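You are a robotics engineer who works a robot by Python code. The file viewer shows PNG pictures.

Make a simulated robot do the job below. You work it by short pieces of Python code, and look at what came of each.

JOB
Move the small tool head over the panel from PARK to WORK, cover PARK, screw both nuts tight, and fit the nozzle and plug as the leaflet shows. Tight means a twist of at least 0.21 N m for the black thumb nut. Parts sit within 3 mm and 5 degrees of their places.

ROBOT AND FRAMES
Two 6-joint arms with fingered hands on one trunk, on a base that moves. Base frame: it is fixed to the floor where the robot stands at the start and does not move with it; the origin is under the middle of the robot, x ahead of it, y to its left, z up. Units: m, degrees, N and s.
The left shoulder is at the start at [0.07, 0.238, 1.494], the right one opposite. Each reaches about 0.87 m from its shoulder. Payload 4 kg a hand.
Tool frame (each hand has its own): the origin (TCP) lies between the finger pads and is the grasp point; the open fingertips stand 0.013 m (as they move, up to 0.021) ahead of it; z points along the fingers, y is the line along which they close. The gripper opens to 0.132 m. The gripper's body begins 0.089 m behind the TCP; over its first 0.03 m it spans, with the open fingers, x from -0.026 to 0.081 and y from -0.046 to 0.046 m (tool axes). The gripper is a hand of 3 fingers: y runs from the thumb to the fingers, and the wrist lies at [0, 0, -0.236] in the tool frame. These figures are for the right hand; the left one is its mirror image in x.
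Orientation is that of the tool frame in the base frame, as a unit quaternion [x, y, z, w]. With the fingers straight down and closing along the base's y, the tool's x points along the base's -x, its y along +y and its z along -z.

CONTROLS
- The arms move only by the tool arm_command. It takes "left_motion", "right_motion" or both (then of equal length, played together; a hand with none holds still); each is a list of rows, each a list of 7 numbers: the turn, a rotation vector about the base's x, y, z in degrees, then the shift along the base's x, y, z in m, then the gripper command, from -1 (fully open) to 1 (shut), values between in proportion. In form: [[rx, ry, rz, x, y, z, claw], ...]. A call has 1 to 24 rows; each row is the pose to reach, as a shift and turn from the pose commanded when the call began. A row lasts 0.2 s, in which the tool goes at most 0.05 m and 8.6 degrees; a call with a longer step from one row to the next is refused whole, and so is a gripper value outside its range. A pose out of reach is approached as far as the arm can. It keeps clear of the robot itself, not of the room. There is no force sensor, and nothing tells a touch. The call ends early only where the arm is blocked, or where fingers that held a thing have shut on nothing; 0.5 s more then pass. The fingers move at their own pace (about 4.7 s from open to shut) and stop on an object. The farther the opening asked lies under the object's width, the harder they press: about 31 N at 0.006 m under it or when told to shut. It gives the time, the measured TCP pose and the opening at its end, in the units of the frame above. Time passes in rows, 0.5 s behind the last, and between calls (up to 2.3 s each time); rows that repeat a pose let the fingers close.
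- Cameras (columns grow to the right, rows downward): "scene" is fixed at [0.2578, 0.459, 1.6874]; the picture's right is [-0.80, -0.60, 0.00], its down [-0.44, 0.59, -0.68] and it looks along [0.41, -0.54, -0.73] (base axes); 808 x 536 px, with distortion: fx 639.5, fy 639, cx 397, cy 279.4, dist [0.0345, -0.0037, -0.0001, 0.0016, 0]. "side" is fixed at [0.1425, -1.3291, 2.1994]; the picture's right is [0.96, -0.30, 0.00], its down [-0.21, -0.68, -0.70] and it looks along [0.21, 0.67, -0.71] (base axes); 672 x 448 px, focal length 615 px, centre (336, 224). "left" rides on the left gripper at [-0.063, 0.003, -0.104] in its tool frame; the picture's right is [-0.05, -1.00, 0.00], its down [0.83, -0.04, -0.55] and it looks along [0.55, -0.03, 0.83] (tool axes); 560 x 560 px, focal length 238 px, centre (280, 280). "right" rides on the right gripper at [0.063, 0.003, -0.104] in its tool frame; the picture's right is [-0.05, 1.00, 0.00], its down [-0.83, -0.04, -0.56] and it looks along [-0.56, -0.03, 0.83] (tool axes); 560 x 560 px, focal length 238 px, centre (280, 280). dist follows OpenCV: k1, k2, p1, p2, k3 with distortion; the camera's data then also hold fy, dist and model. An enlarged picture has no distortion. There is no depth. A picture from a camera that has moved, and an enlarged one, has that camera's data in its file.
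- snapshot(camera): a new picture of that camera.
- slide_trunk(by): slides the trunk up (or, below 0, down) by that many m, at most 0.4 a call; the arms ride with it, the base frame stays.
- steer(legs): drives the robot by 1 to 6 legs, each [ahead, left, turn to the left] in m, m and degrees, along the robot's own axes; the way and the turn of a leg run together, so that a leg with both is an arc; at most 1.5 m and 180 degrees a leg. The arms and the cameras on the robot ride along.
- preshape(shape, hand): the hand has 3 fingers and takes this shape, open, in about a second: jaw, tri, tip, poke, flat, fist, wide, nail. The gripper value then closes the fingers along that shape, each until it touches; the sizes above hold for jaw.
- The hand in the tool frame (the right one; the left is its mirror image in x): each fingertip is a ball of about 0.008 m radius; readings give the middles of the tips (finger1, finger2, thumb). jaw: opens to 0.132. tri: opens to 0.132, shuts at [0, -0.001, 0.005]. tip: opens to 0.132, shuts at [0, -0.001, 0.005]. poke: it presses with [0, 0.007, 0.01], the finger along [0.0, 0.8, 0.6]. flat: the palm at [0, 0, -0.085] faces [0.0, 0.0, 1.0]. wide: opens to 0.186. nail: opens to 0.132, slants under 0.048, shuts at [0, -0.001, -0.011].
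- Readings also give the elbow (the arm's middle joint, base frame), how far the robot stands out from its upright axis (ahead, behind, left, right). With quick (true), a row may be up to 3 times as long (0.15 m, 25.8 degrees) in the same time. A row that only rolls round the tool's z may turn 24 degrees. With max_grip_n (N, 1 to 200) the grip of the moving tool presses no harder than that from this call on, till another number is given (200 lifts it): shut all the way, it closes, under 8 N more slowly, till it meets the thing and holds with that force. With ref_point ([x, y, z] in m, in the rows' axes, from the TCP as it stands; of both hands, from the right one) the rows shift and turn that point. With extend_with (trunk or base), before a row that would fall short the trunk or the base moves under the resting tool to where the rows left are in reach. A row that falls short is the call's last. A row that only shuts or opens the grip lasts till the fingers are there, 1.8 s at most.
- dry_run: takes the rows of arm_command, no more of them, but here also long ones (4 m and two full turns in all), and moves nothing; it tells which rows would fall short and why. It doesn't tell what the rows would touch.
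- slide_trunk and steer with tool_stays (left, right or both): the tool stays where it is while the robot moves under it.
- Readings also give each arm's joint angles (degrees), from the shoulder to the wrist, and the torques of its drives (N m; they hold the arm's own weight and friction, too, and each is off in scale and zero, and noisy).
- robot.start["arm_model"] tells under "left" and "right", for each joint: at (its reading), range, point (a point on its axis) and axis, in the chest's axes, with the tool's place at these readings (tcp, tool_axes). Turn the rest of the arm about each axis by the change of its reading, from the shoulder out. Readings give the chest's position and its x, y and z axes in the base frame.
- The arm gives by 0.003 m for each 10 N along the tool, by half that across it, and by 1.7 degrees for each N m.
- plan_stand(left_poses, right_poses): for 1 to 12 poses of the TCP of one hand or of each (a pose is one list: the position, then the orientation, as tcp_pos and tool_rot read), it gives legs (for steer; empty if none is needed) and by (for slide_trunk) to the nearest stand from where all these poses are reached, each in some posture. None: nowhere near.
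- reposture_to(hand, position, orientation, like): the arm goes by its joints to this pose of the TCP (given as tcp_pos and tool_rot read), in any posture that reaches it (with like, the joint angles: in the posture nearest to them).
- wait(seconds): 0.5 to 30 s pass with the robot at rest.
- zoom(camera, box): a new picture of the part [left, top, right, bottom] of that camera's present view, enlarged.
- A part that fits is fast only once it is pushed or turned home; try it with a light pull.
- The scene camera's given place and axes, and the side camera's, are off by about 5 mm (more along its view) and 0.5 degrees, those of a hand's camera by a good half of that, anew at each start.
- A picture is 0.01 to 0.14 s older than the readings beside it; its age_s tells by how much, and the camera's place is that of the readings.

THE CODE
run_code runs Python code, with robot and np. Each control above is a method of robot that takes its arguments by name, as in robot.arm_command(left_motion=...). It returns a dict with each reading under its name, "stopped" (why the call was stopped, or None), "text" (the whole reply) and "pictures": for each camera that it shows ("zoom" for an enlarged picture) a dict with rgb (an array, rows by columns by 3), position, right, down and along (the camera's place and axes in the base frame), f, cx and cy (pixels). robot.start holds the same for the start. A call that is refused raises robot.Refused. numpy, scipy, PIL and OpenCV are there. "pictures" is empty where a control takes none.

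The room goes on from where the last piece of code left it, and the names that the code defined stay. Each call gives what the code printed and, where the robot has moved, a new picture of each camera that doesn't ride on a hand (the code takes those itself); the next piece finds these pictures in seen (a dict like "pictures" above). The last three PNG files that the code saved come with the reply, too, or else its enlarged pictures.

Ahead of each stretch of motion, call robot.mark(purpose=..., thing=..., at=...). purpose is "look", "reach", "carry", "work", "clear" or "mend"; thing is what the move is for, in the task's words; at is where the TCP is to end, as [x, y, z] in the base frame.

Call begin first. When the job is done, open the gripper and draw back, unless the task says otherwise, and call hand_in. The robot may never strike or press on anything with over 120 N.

Request:
begin()

```text
The code runs in /workdir/runs/start0.
clock: 0.0
left_tcp_pos: [0.5283, 0.1696, 0.9867]
left_tool_rot: [0.0, 1.0, 0.0, -0.001]
left_gripper_width: 0.132
left_shape: jaw
left_fingertips: [[-0.0121, 0.0741, 0.005], [0.0122, 0.0734, 0.0056], [-0.0003, -0.075, 0.0042]]
left_joint angles: [20.6, -9.3, 0.0, 77.4, -8.8, -98.1, 92.1]
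left_joint torques: [12.52, -2.41, 0.12, 6.51, -0.02, 0.09, -0.01]
left_elbow: [0.2099, 0.1861, 1.21]
right_tcp_pos: [0.5611, -0.2063, 1.1051]
right_tool_rot: [0.0, 1.0, 0.0, -0.001]
right_gripper_width: 0.1319
right_shape: jaw
right_fingertips: [[0.0116, 0.0744, 0.0054], [-0.0117, 0.0741, 0.0047], [-0.0001, -0.0752, 0.0042]]
right_joint angles: [30.9, -4.7, 0.0, 84.3, -4.4, -115.1, -89.5]
right_joint torques: [13.47, -1.22, 0.12, 5.43, 0.06, -0.09, 0.07]
right_elbow: [0.2596, -0.2101, 1.2362]
trunk travel left (down, up): [-0.94, 0.0]
robot x, y, heading: [0.0022, -0.0001, 0.2]
stands out: [0.616, 0.235, 0.3, 0.297]
chest position: [0.0049, -0.0009, 1.493]
chest axes: [[1.0, 0.0, -0.0029], [0.0, 1.0, 0.0001], [0.0029, -0.0001, 1.0]]
at 0 s; pictures: scene, side
```

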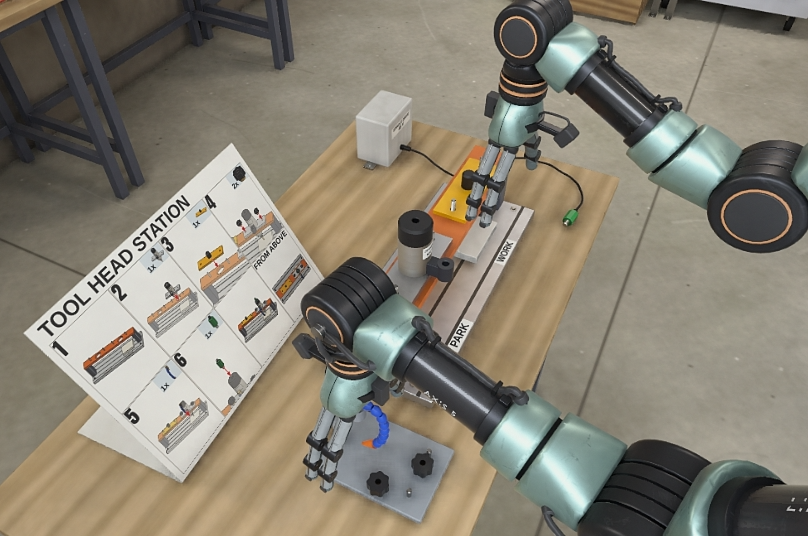

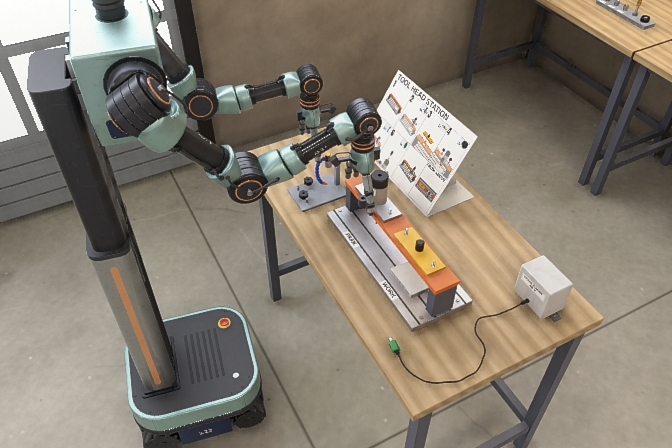

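```python
from PIL import Image
import cv2
print(robot.start.keys())
print(robot.start['arm_model'])
def save(p,name,scale=1):
    im=Image.fromarray(p['rgb'])
    if scale!=1: im=im.resize((int(im.width*scale),int(im.height*scale)),Image.LANCZOS)
    im.save(name)
def Z(cam,box,name=None):
    r=robot.zoom(camera=cam,box=box); p=r['pictures']['zoom']
    if name: save(p,name)
    return p
p=Z('scene',[20,130,340,490],'a.png'); print(p['rgb'].shape,{k:v for k,v in p.items() if k!='rgb'})
p=Z('scene',[130,150,310,330],'b.png')
p=Z('scene',[100,270,300,470],'c.png')
```

```text
dict_keys(['stopped', 'text', 'clock', 'left_tcp_pos', 'left_tool_rot', 'left_gripper_width', 'left_shape', 'left_fingertips', 'left_joint angles', 'left_joint torques', 'left_elbow', 'right_tcp_pos', 'right_tool_rot', 'right_gripper_width', 'right_shape', 'right_fingertips', 'right_joint angles', 'right_joint torques', 'right_elbow', 'trunk travel left (down, up)', 'robot x, y, heading', 'stands out', 'chest position', 'chest axes', 'pictures', 'arm_model'])
{'left': {'at': [20.61, -9.31, 0.0, 77.41, -8.8, -98.07, 92.06], 'range': [[-66.0, 170.0], [-23.0, 147.0], [0.0, 0.0], [2.0, 144.0], [-164.0, 164.0], [-115.0, 115.0], [-172.0, 172.0]], 'point': [[0.0657, 0.168, 0.0006], [0.0657, 0.2378, 0.0006], [0.0994, 0.2223, -0.0881], [0.2059, 0.1859, -0.2845], [0.3098, 0.1777, -0.2991], [0.5219, 0.1701, -0.268], [0.5222, 0.1701, -0.323]], 'axis': [[0.0, -1.0, 0.0001], [0.935, 0.0, 0.3547], [0.0, 0.0, 0.0], [-0.0574, -0.9868, 0.1514], [-0.9888, 0.0352, -0.1451], [-0.0356, -0.9994, 0.0], [-0.0048, 0.0001, 1.0]], 'slides': [False, False, False, False, False, False, False], 'tcp': [0.523, 0.1701, -0.5044], 'tool_axes': [[-1.0, -0.0003, -0.0048], [-0.0003, 1.0, -0.0001], [0.0048, -0.0001, -1.0]]}, 'right': {'at':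 [30.94, -4.67, 0.0, 84.27, -4.42, -115.12, -89.48], 'range': [[-66.0, 170.0], [-23.0, 147.0], [0.0, 0.0], [2.0, 144.0], [-164.0, 164.0], [-115.0, 115.0], [-172.0, 172.0]], 'point': [[0.0657, -0.1677, 0.0006], [0.0657, -0.2375, 0.0007], [0.1152, -0.2297, -0.0814], [0.2564, -0.2114, -0.2574], [0.3603, -0.2082, -0.2411], [0.5541, -0.2064, -0.1491], [0.5544, -0.2064, -0.2041]], 'axis': [[0.0, -1.0, 0.0001], [-0.8562, -0.0001, -0.5166], [0.0, 0.0, 0.0], [0.0421, -0.9967, -0.0696], [0.9034, 0.0082, 0.4288], [0.0091, -1.0, 0.0], [0.0048, 0.0, -1.0]], 'slides': [False, False, False, False, False, False, False], 'tcp': [0.5552, -0.2064, -0.3855], 'tool_axes': [[-1.0, 0.0001, -0.0048], [0.0001, 1.0, 0.0], [0.0048, 0.0, -1.0]]}}
(539, 808, 3) {'position': array([0.2578, 0.459 , 1.6874]), 'right': array([-0.7989, -0.6015,  0.    ]), 'down': array([-0.4413,  0.586 , -0.6796]), 'along': array([ 0.4088, -0.5429, -0.7336]), 'f': 958.9, 'cx': 625.0, 'cy': 223.6, 'age_s': 0.044}
at 0 s; pictures: a.png, b.png, c.png
```

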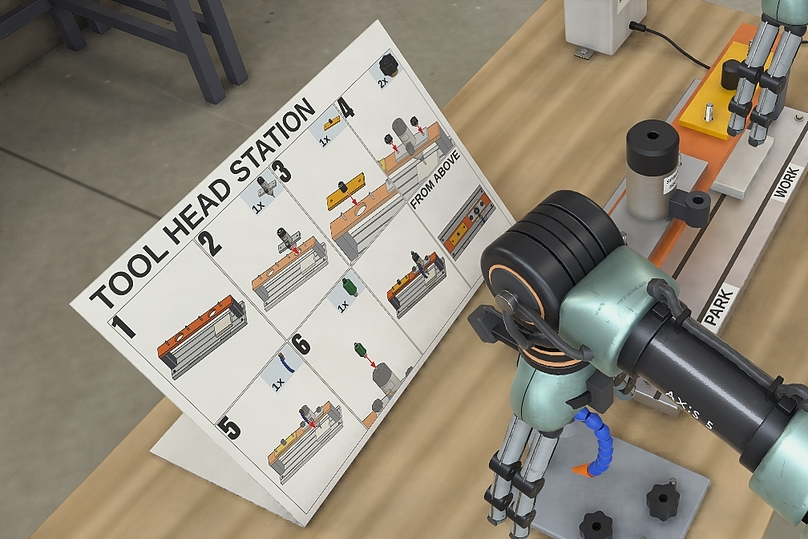

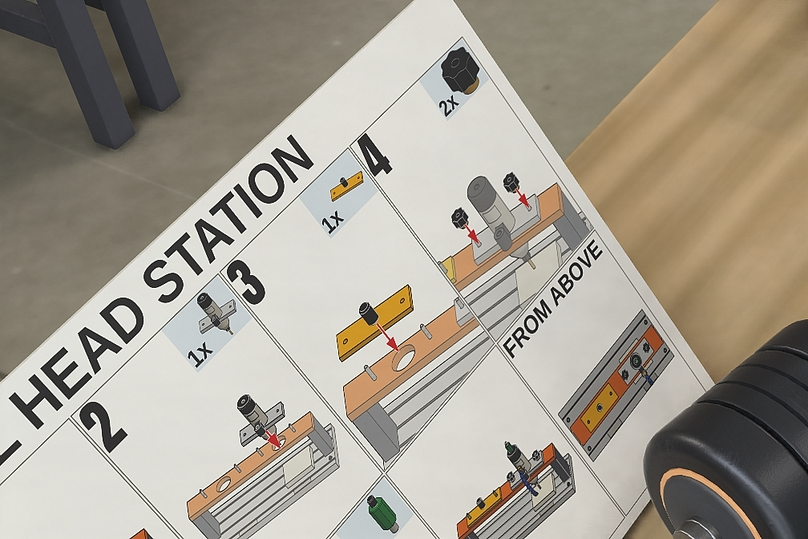

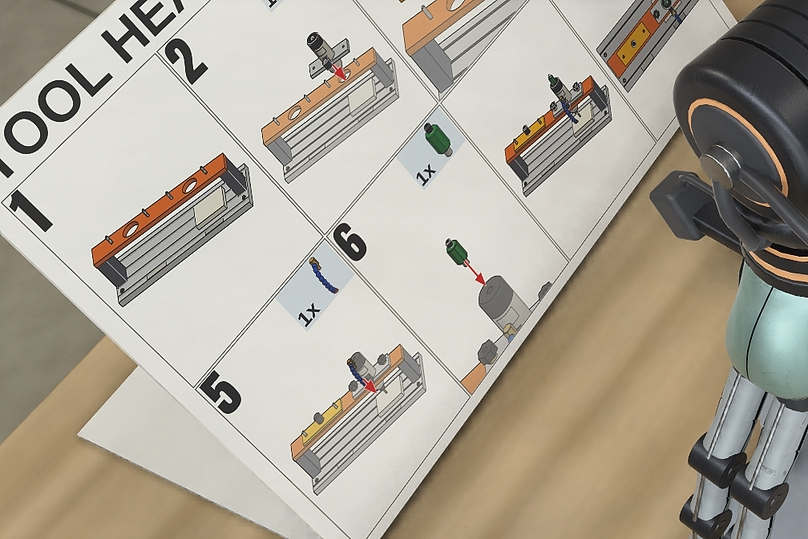

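```python
p=Z('scene',[140,380,240,460],'a.png')
p=Z('scene',[220,285,300,355],'b.png')
p=Z('scene',[255,245,325,310],'c.png')
```

```text
at 0 s; pictures: a.png, b.png, c.png
```

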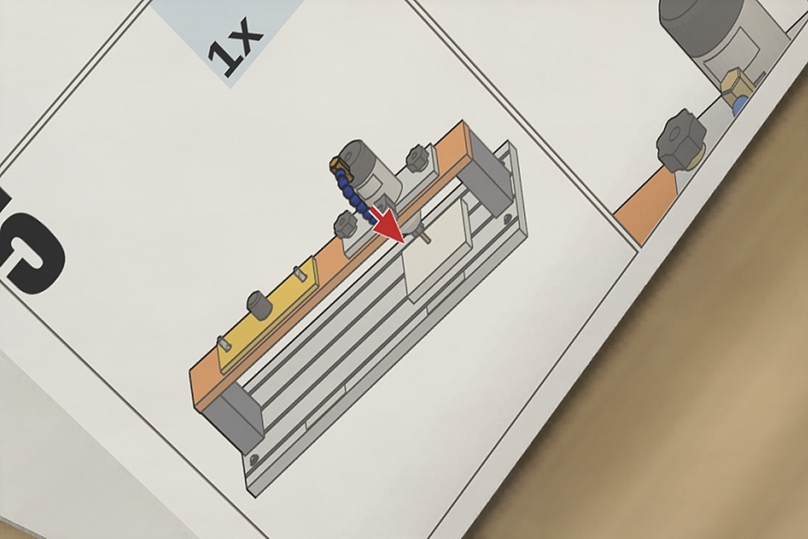

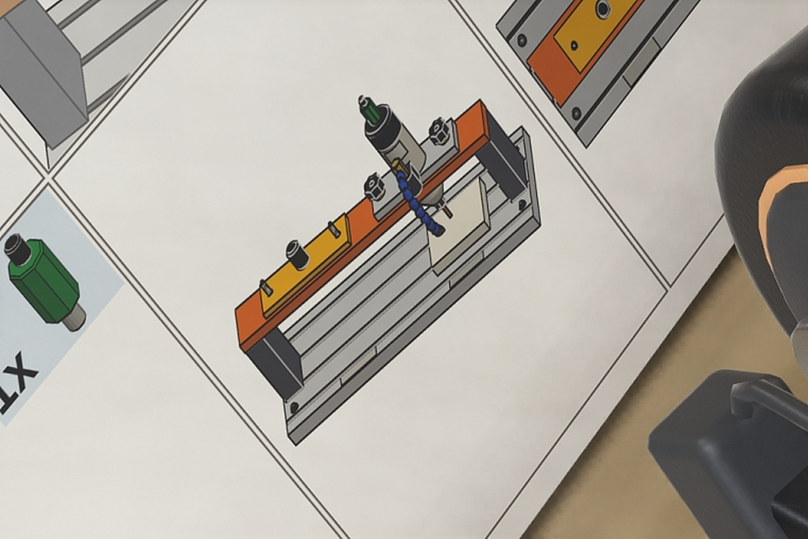

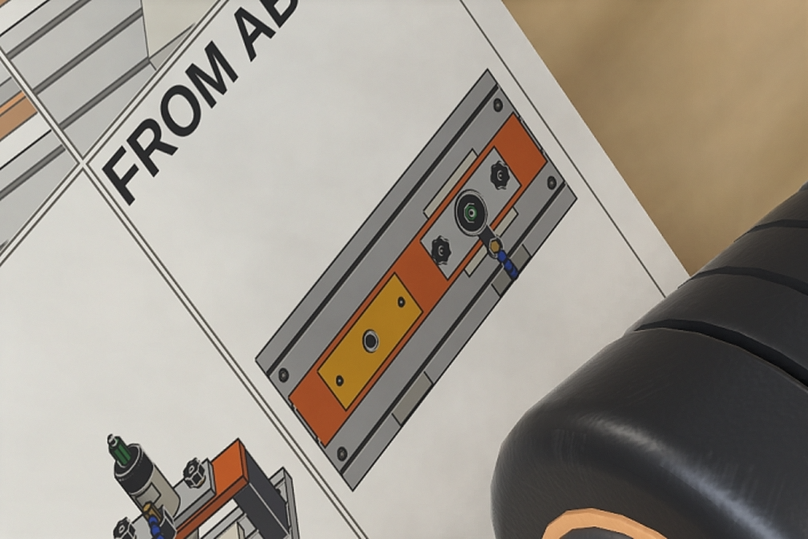

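```python
def S(cam,name=None,scale=1):
    r=robot.snapshot(camera=cam); p=r['pictures'][cam]
    if name: save(p,name,scale)
    return p
L0=S('left','a.png',2); R0=S('right','b.png',2)
print({k:v for k,v in L0.items() if k!='rgb'})
print({k:v for k,v in R0.items() if k!='rgb'})
p=Z('side',[270,130,480,340],'c.png')
```

```text
{'position': array([0.5909, 0.1726, 1.09  ]), 'right': array([ 0.0536, -0.9985, -0.001 ]), 'down': array([-0.8301, -0.0451,  0.5557]), 'along': array([-0.5549, -0.0288, -0.8314]), 'f': 238.3, 'cx': 280.0, 'cy': 280.0, 'age_s': 0.021}
{'position': array([ 0.4987, -0.2031,  1.2087]), 'right': array([ 5.190e-02,  9.986e-01, -6.000e-04]), 'down': array([ 0.8312, -0.0429,  0.5543]), 'along': array([ 0.5534, -0.0292, -0.8324]), 'f': 238.3, 'cx': 280.0, 'cy': 280.0, 'age_s': 0.025}
at 0 s; pictures: a.png, b.png, c.png
```

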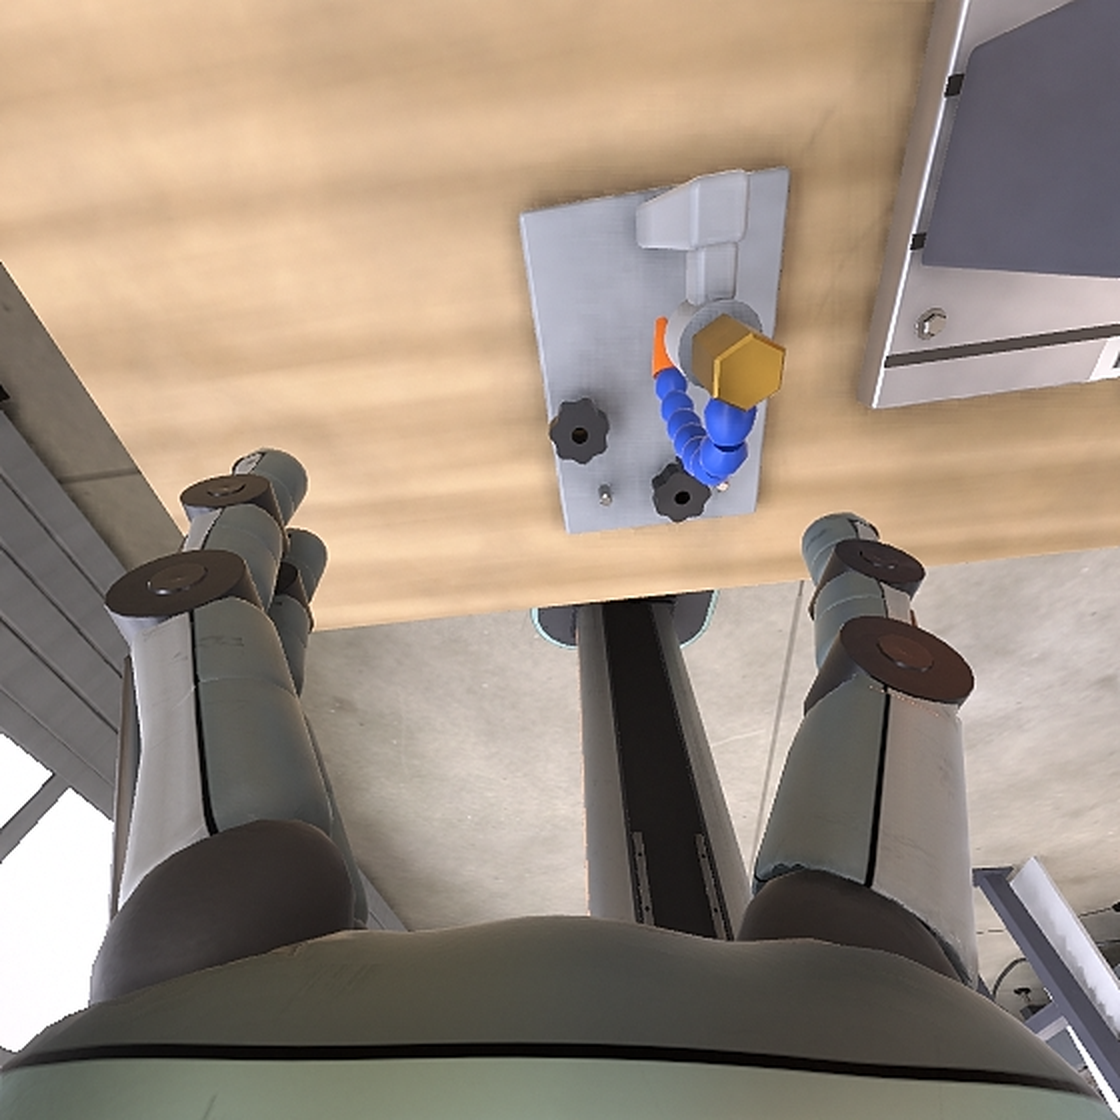

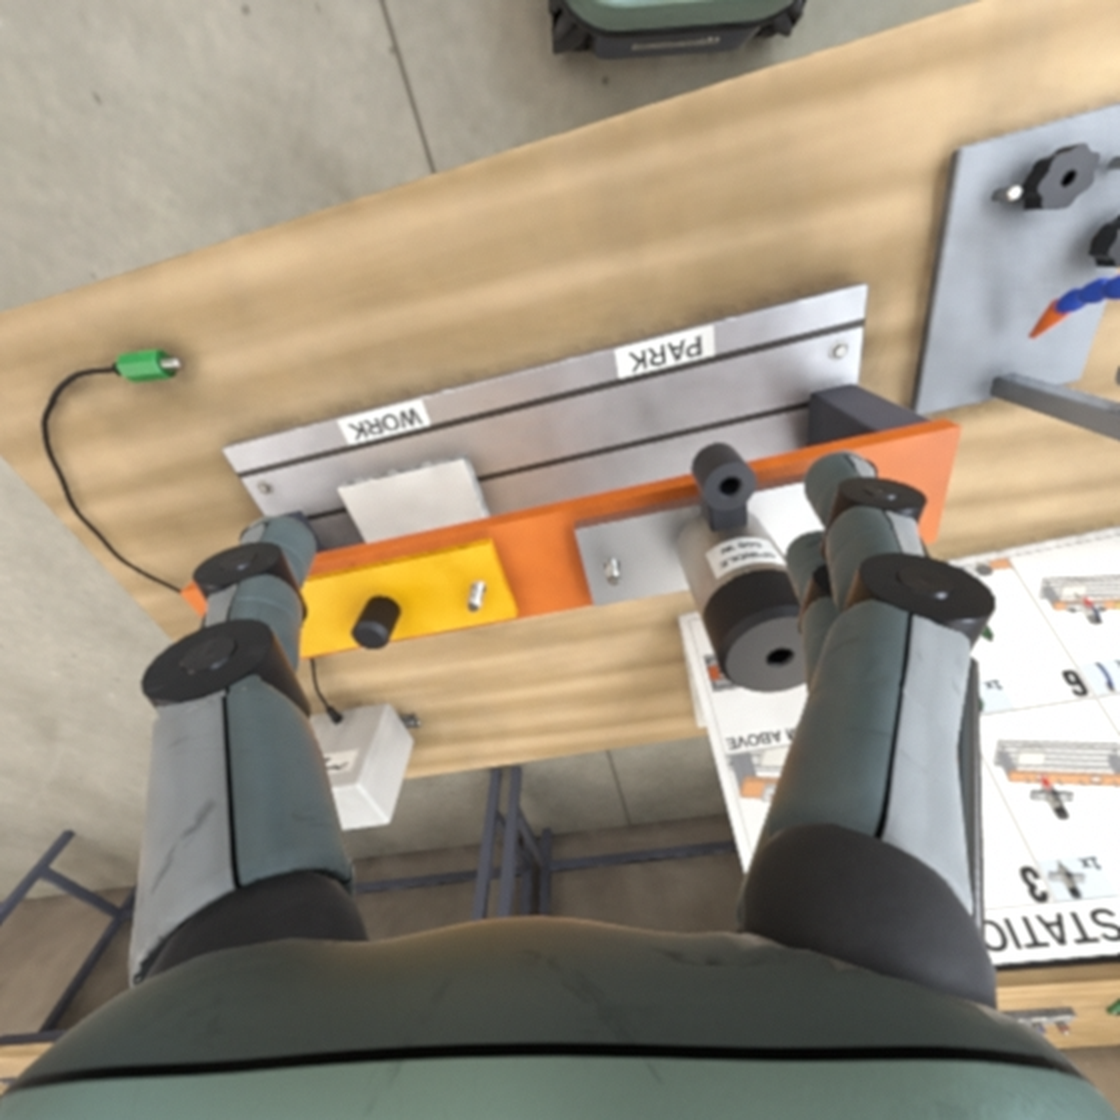

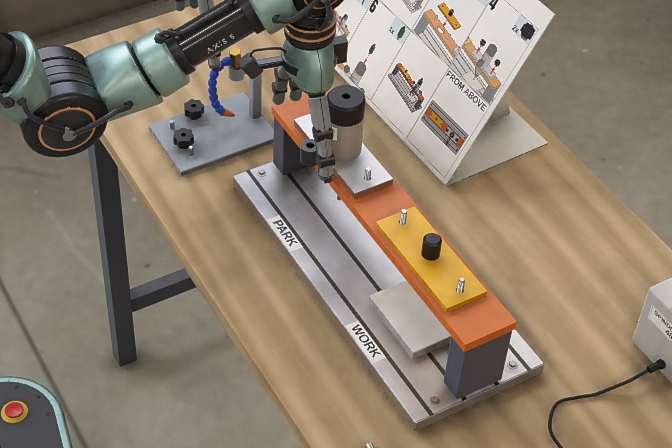

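```python
zs1=Z('scene',[380,180,500,320],'a.png')
zs2=Z('side',[340,165,420,230],'b.png')
zs3=Z('side',[380,215,480,300],'c.png')
```

```text
at 0 s; pictures: a.png, b.png, c.png
```

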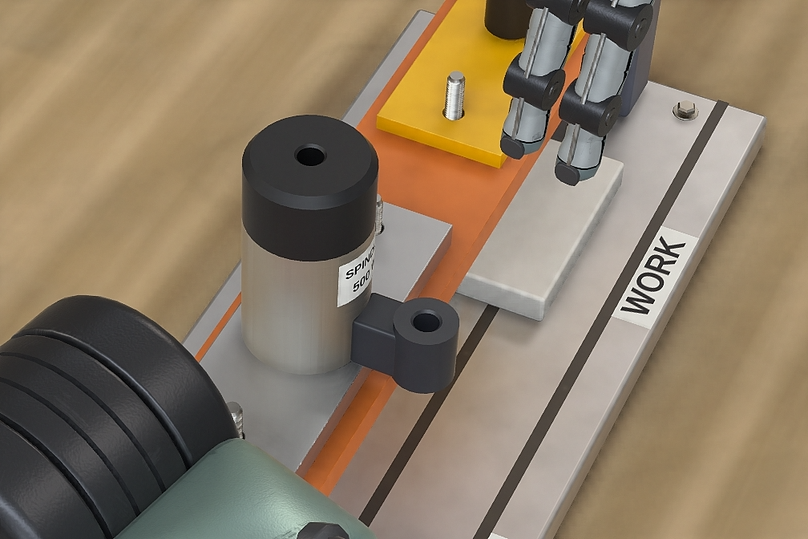

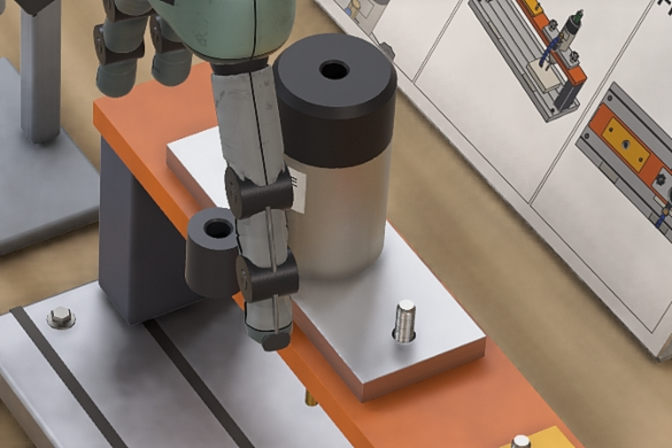

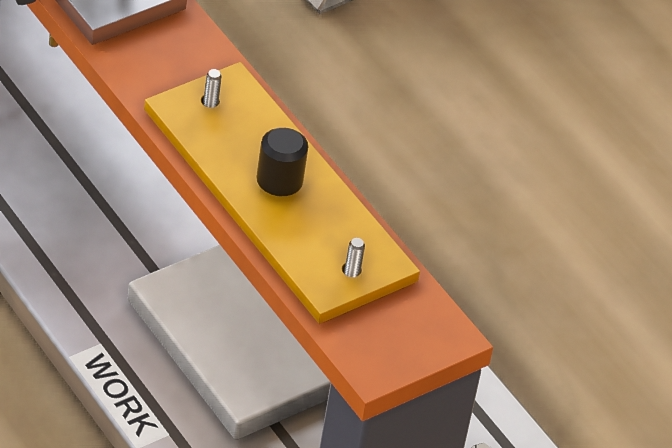

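```python
zs4=Z('scene',[330,395,470,530],'a.png')
zs5=Z('side',[280,145,360,215],'b.png')
zl1=Z('left',[250,70,420,280],'c.png')
```

```text
at 0 s; pictures: a.png, b.png, c.png
```

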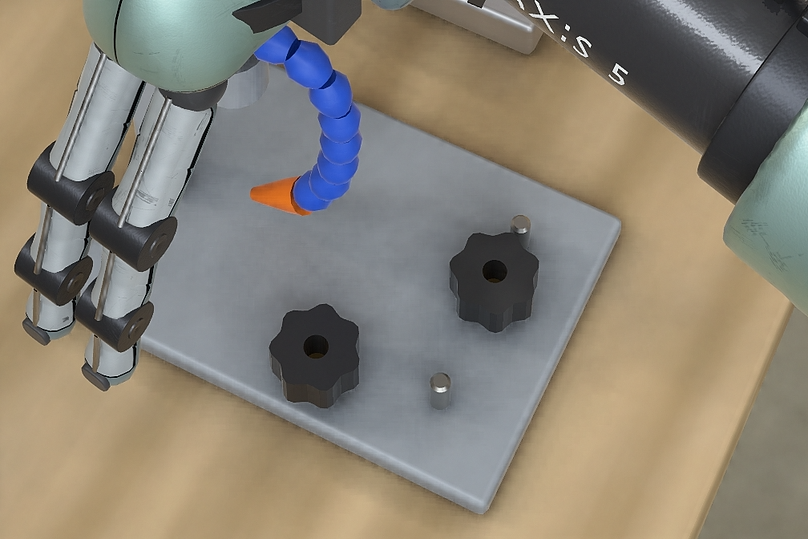

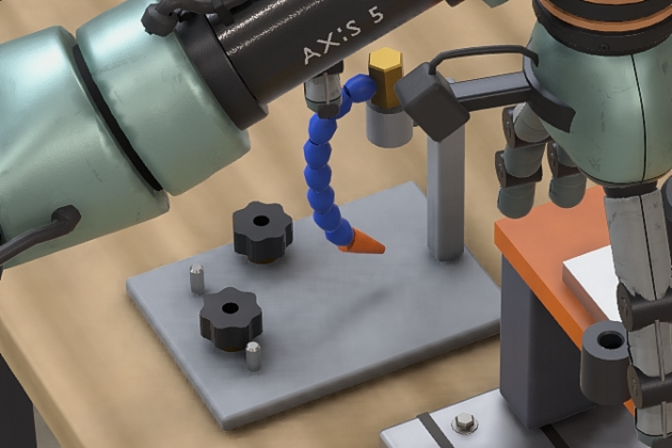

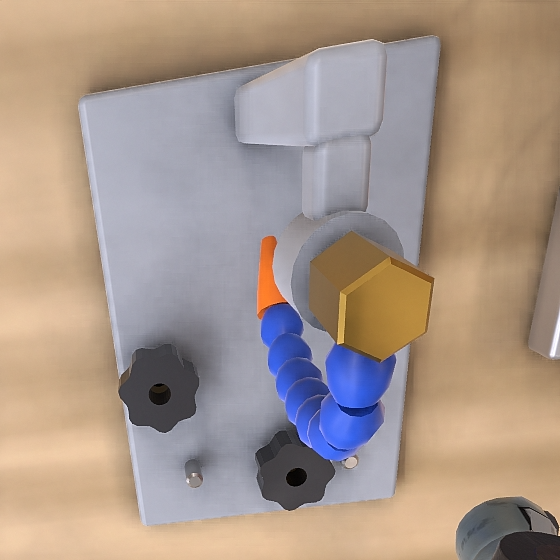

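```python
from scipy.spatial.transform import Rotation as Rot
from scipy.optimize import least_squares
np.set_printoptions(precision=4,suppress=True,linewidth=160)
def ray(p,u,v):
    x=(u-p['cx'])/p['f']; y=(v-p['cy'])/p.get('fy',p['f'])
    if 'dist' in p and p['dist'] is not None:
        K=np.array([[p['f'],0,p['cx']],[0,p['fy'],p['cy']],[0,0,1]])
        x,y=cv2.undistortPoints(np.array([[[u,v]]],float),K,np.array(p['dist'],float))[0,0]
    d=np.array(p['along'])+x*np.array(p['right'])+y*np.array(p['down'])
    return np.array(p['position']),d/np.linalg.norm(d)
def proj(p,X):
    d=np.array(X,float)-np.array(p['position'])
    z=d@np.array(p['along']); x=d@np.array(p['right'])/z; y=d@np.array(p['down'])/z
    if 'dist' in p and p['dist'] is not None:
        k1,k2,p1,p2,k3=p['dist']; r2=x*x+y*y; s=1+k1*r2+k2*r2*r2
        x,y=x*s+2*p1*x*y+p2*(r2+2*x*x), y*s+p1*(r2+2*y*y)+2*p2*x*y
    return np.stack([p['cx']+p['f']*x,p['cy']+p.get('fy',p['f'])*y],-1)
def tri(*obs):
    A=np.zeros((3,3));b=np.zeros(3);rs=[]
    for p,u,v in obs:
        o,d=ray(p,u,v); M=np.eye(3)-np.outer(d,d); A+=M;b+=M@o; rs.append((o,M))
    X=np.linalg.solve(A,b)
    return X,np.array([np.linalg.norm(M@(X-o)) for o,M in rs])*1000
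def onz(p,u,v,z):
    o,d=ray(p,u,v); return o+d*(z-o[2])/d[2]
print('head top',tri((zs1,310,155),(zs2,334,69),(R0,779/2,656/2)))
print('holder',tri((zs1,426,321),(zs2,218,228),(R0,730/2,485/2)))
print('stud W1',tri((zs1,456,76),(zs3,214,73),(R0,474/2,604/2)))
print('stud P2',tri((zs2,406,304),(R0,613/2,577/2)))
print('knob',tri((zs3,284,141),(R0,371/2,633/2)))
print('nutA',tri((zs4,316,346),(zs5,261,220),(zl1,159,393)))
print('nutB',tri((zs4,495,271),(zs5,230,308),(zl1,297,477),(R0,1069/2,177/2)))
print('hex',tri((zs5,386,57),(zl1,388,311)))
print('tip',tri((zs4,251,193),(zs5,384,250),(zl1,268,238),(R0,1032/2,335/2)))
zr1=Z('right',[40,150,120,215],'a.png')
zs6=Z('scene',[545,195,595,240],'b.png')
zs7=Z('side',[370,325,420,370],'c.png')
```

```text
head top (array([ 0.6517, -0.1137,  1.0622]), array([3.2399, 3.5448, 3.3106]))
holder (array([ 0.6007, -0.1231,  0.9967]), array([3.1759, 3.4668, 2.857 ]))
stud W1 (array([ 0.6786, -0.2633,  0.9858]), array([3.7708, 1.6778, 2.417 ]))
stud P2 (array([ 0.6581, -0.1812,  0.9901]), array([0.8611, 0.8611]))
knob (array([ 0.6883, -0.3267,  0.9949]), array([0.552, 0.552]))
nutA (array([0.5115, 0.1598, 0.8563]), array([3.6191, 3.0474, 1.0725]))
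nutB (array([0.4798, 0.0994, 0.8531]), array([3.3044, 4.1429, 2.0287, 4.1429]))
hex (array([0.5676, 0.1271, 0.9737]), array([0.298, 0.298]))
tip (array([0.5675, 0.1251, 0.8475]), array([4.7661, 3.1932, 3.389 , 3.9438]))
at 0 s; pictures: a.png, b.png, c.png
```

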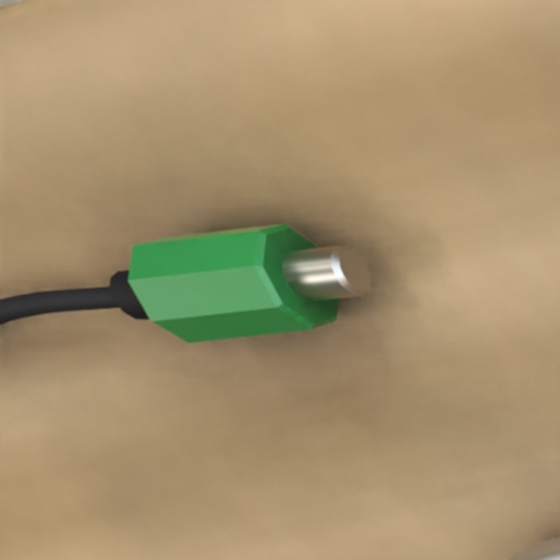

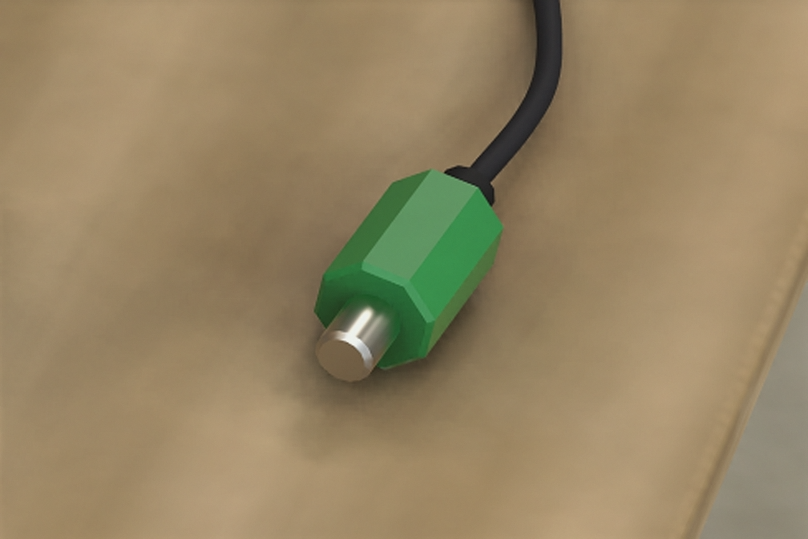

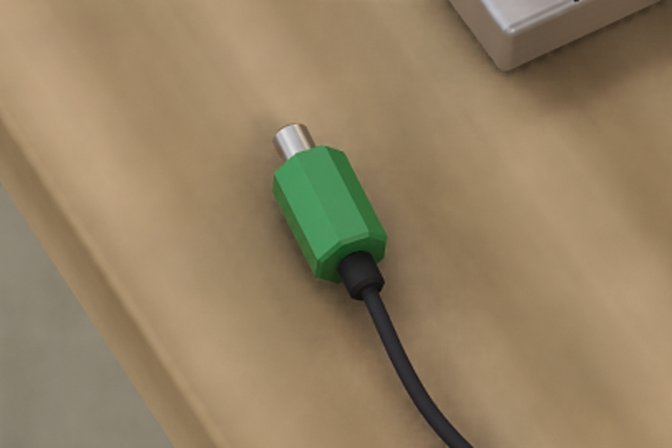

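```python
zr2=Z('right',[280,210,420,350],'a.png')
zr3=Z('right',[140,210,280,350],'b.png')
zr4=Z('right',[400,50,560,230],'c.png')
for n,p in zip('abc',(zr2,zr3,zr4)): save(p,n+'.png',2)
```

```text
at 0 s; pictures: a.png, b.png, c.png
```

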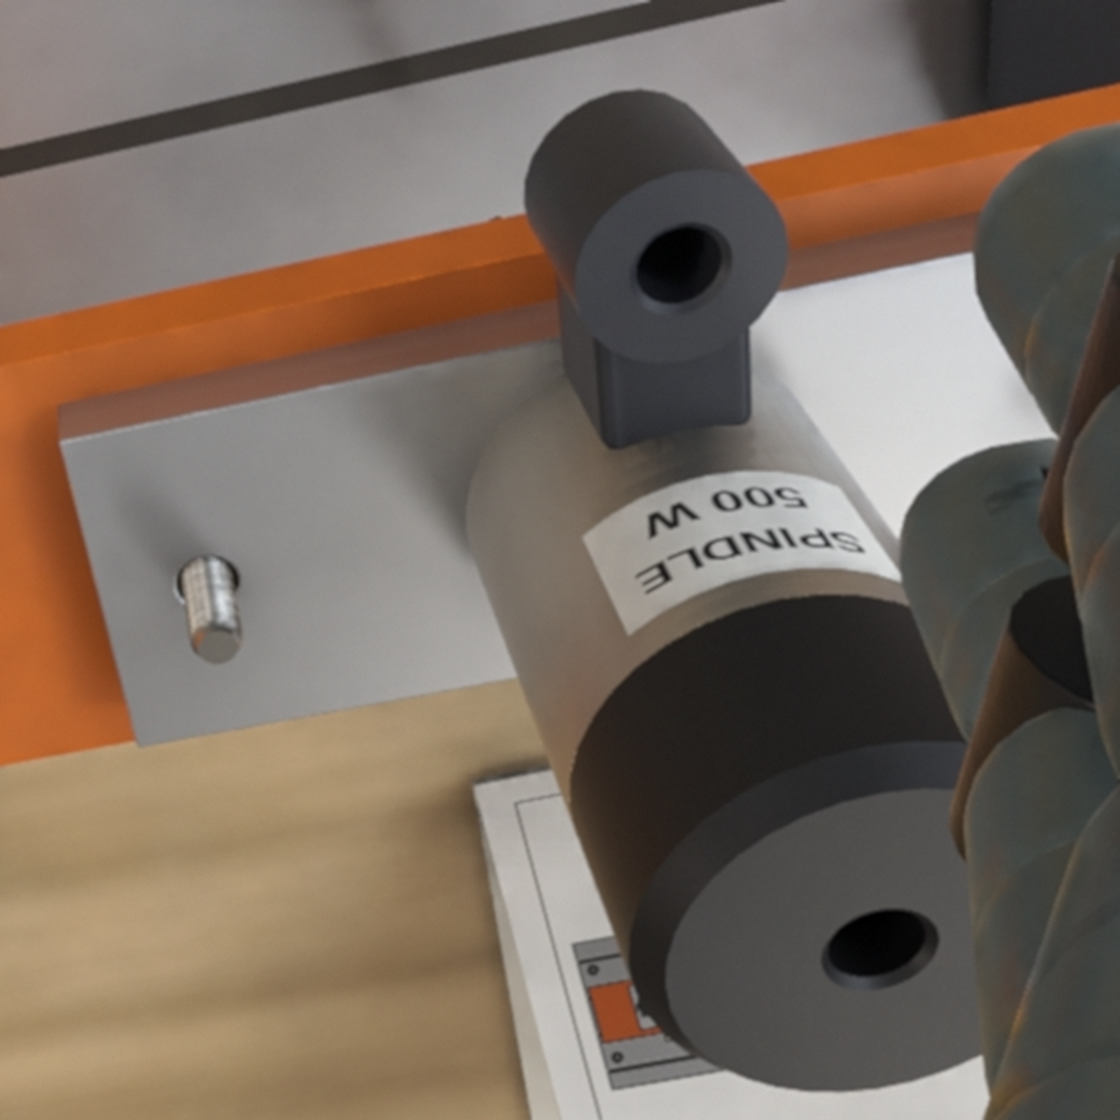

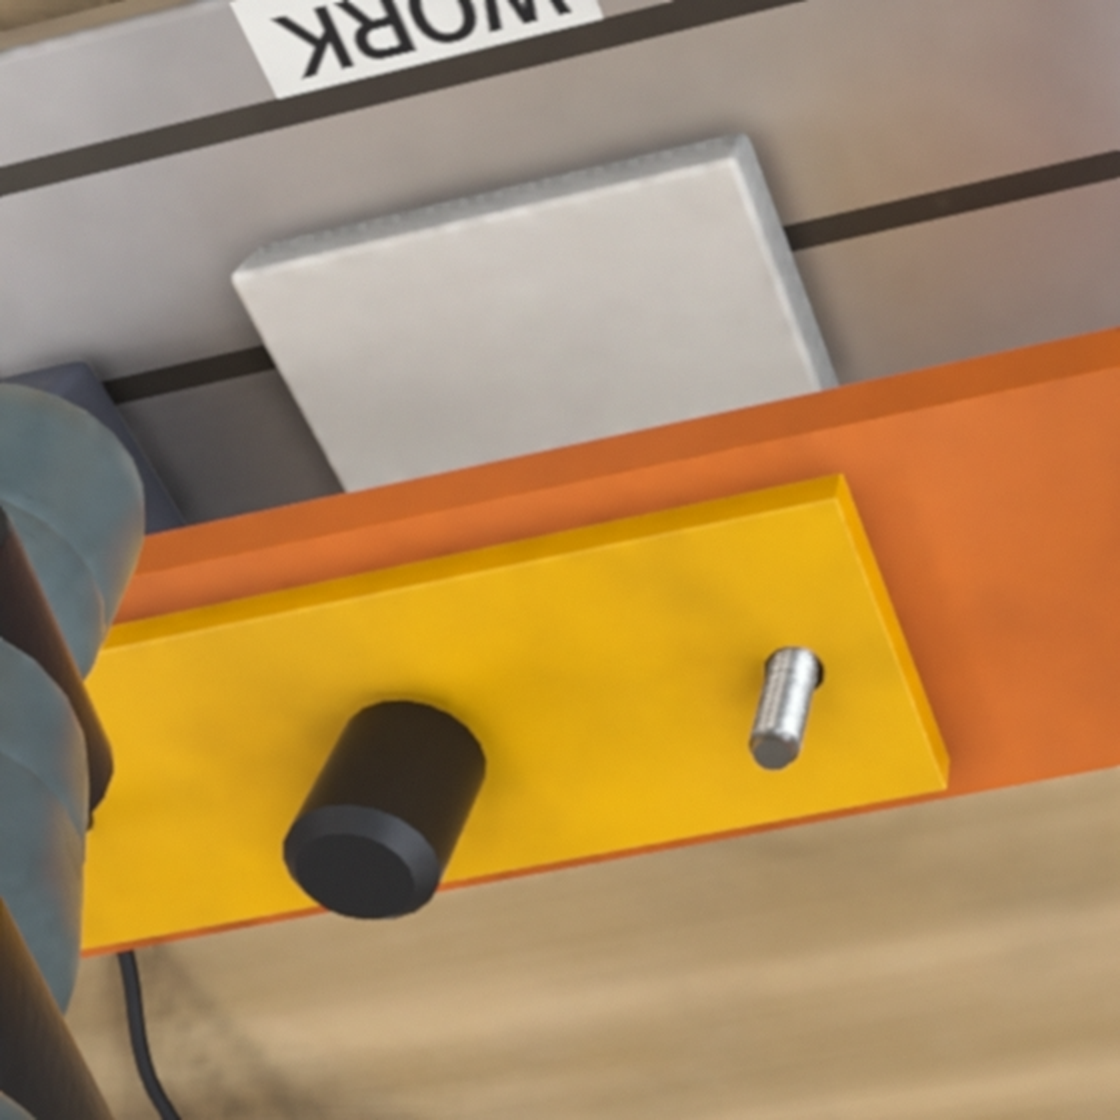

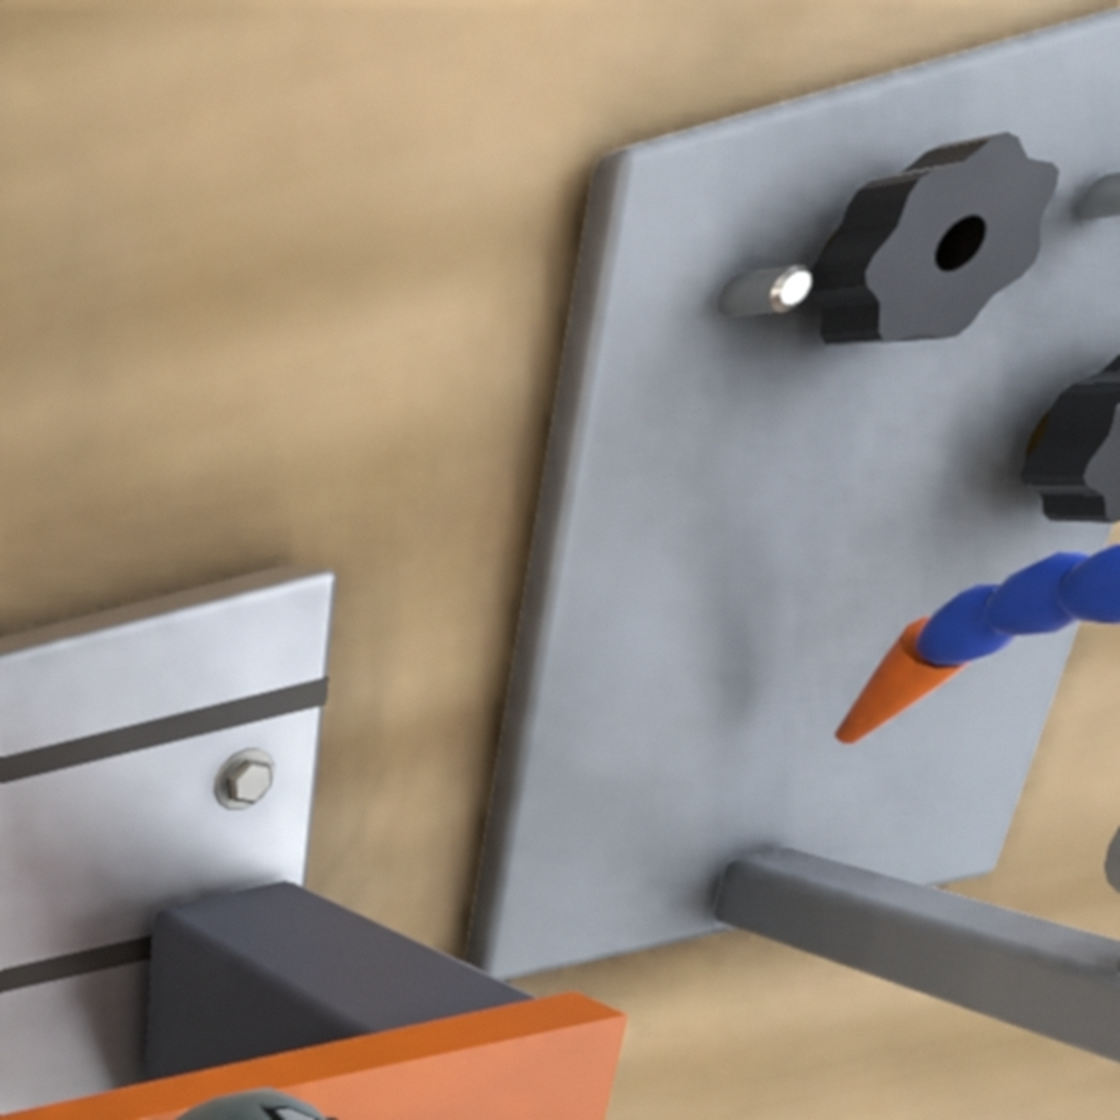

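```python
zl2=Z('left',[410,90,560,240],'a.png')
zr5=Z('right',[80,205,190,315],'b.png')
zs8=Z('side',[395,270,480,335],'c.png')
save(zl2,'a.png',2);save(zr5,'b.png',2)
```

```text
at 0 s; pictures: c.png, a.png, b.png
```

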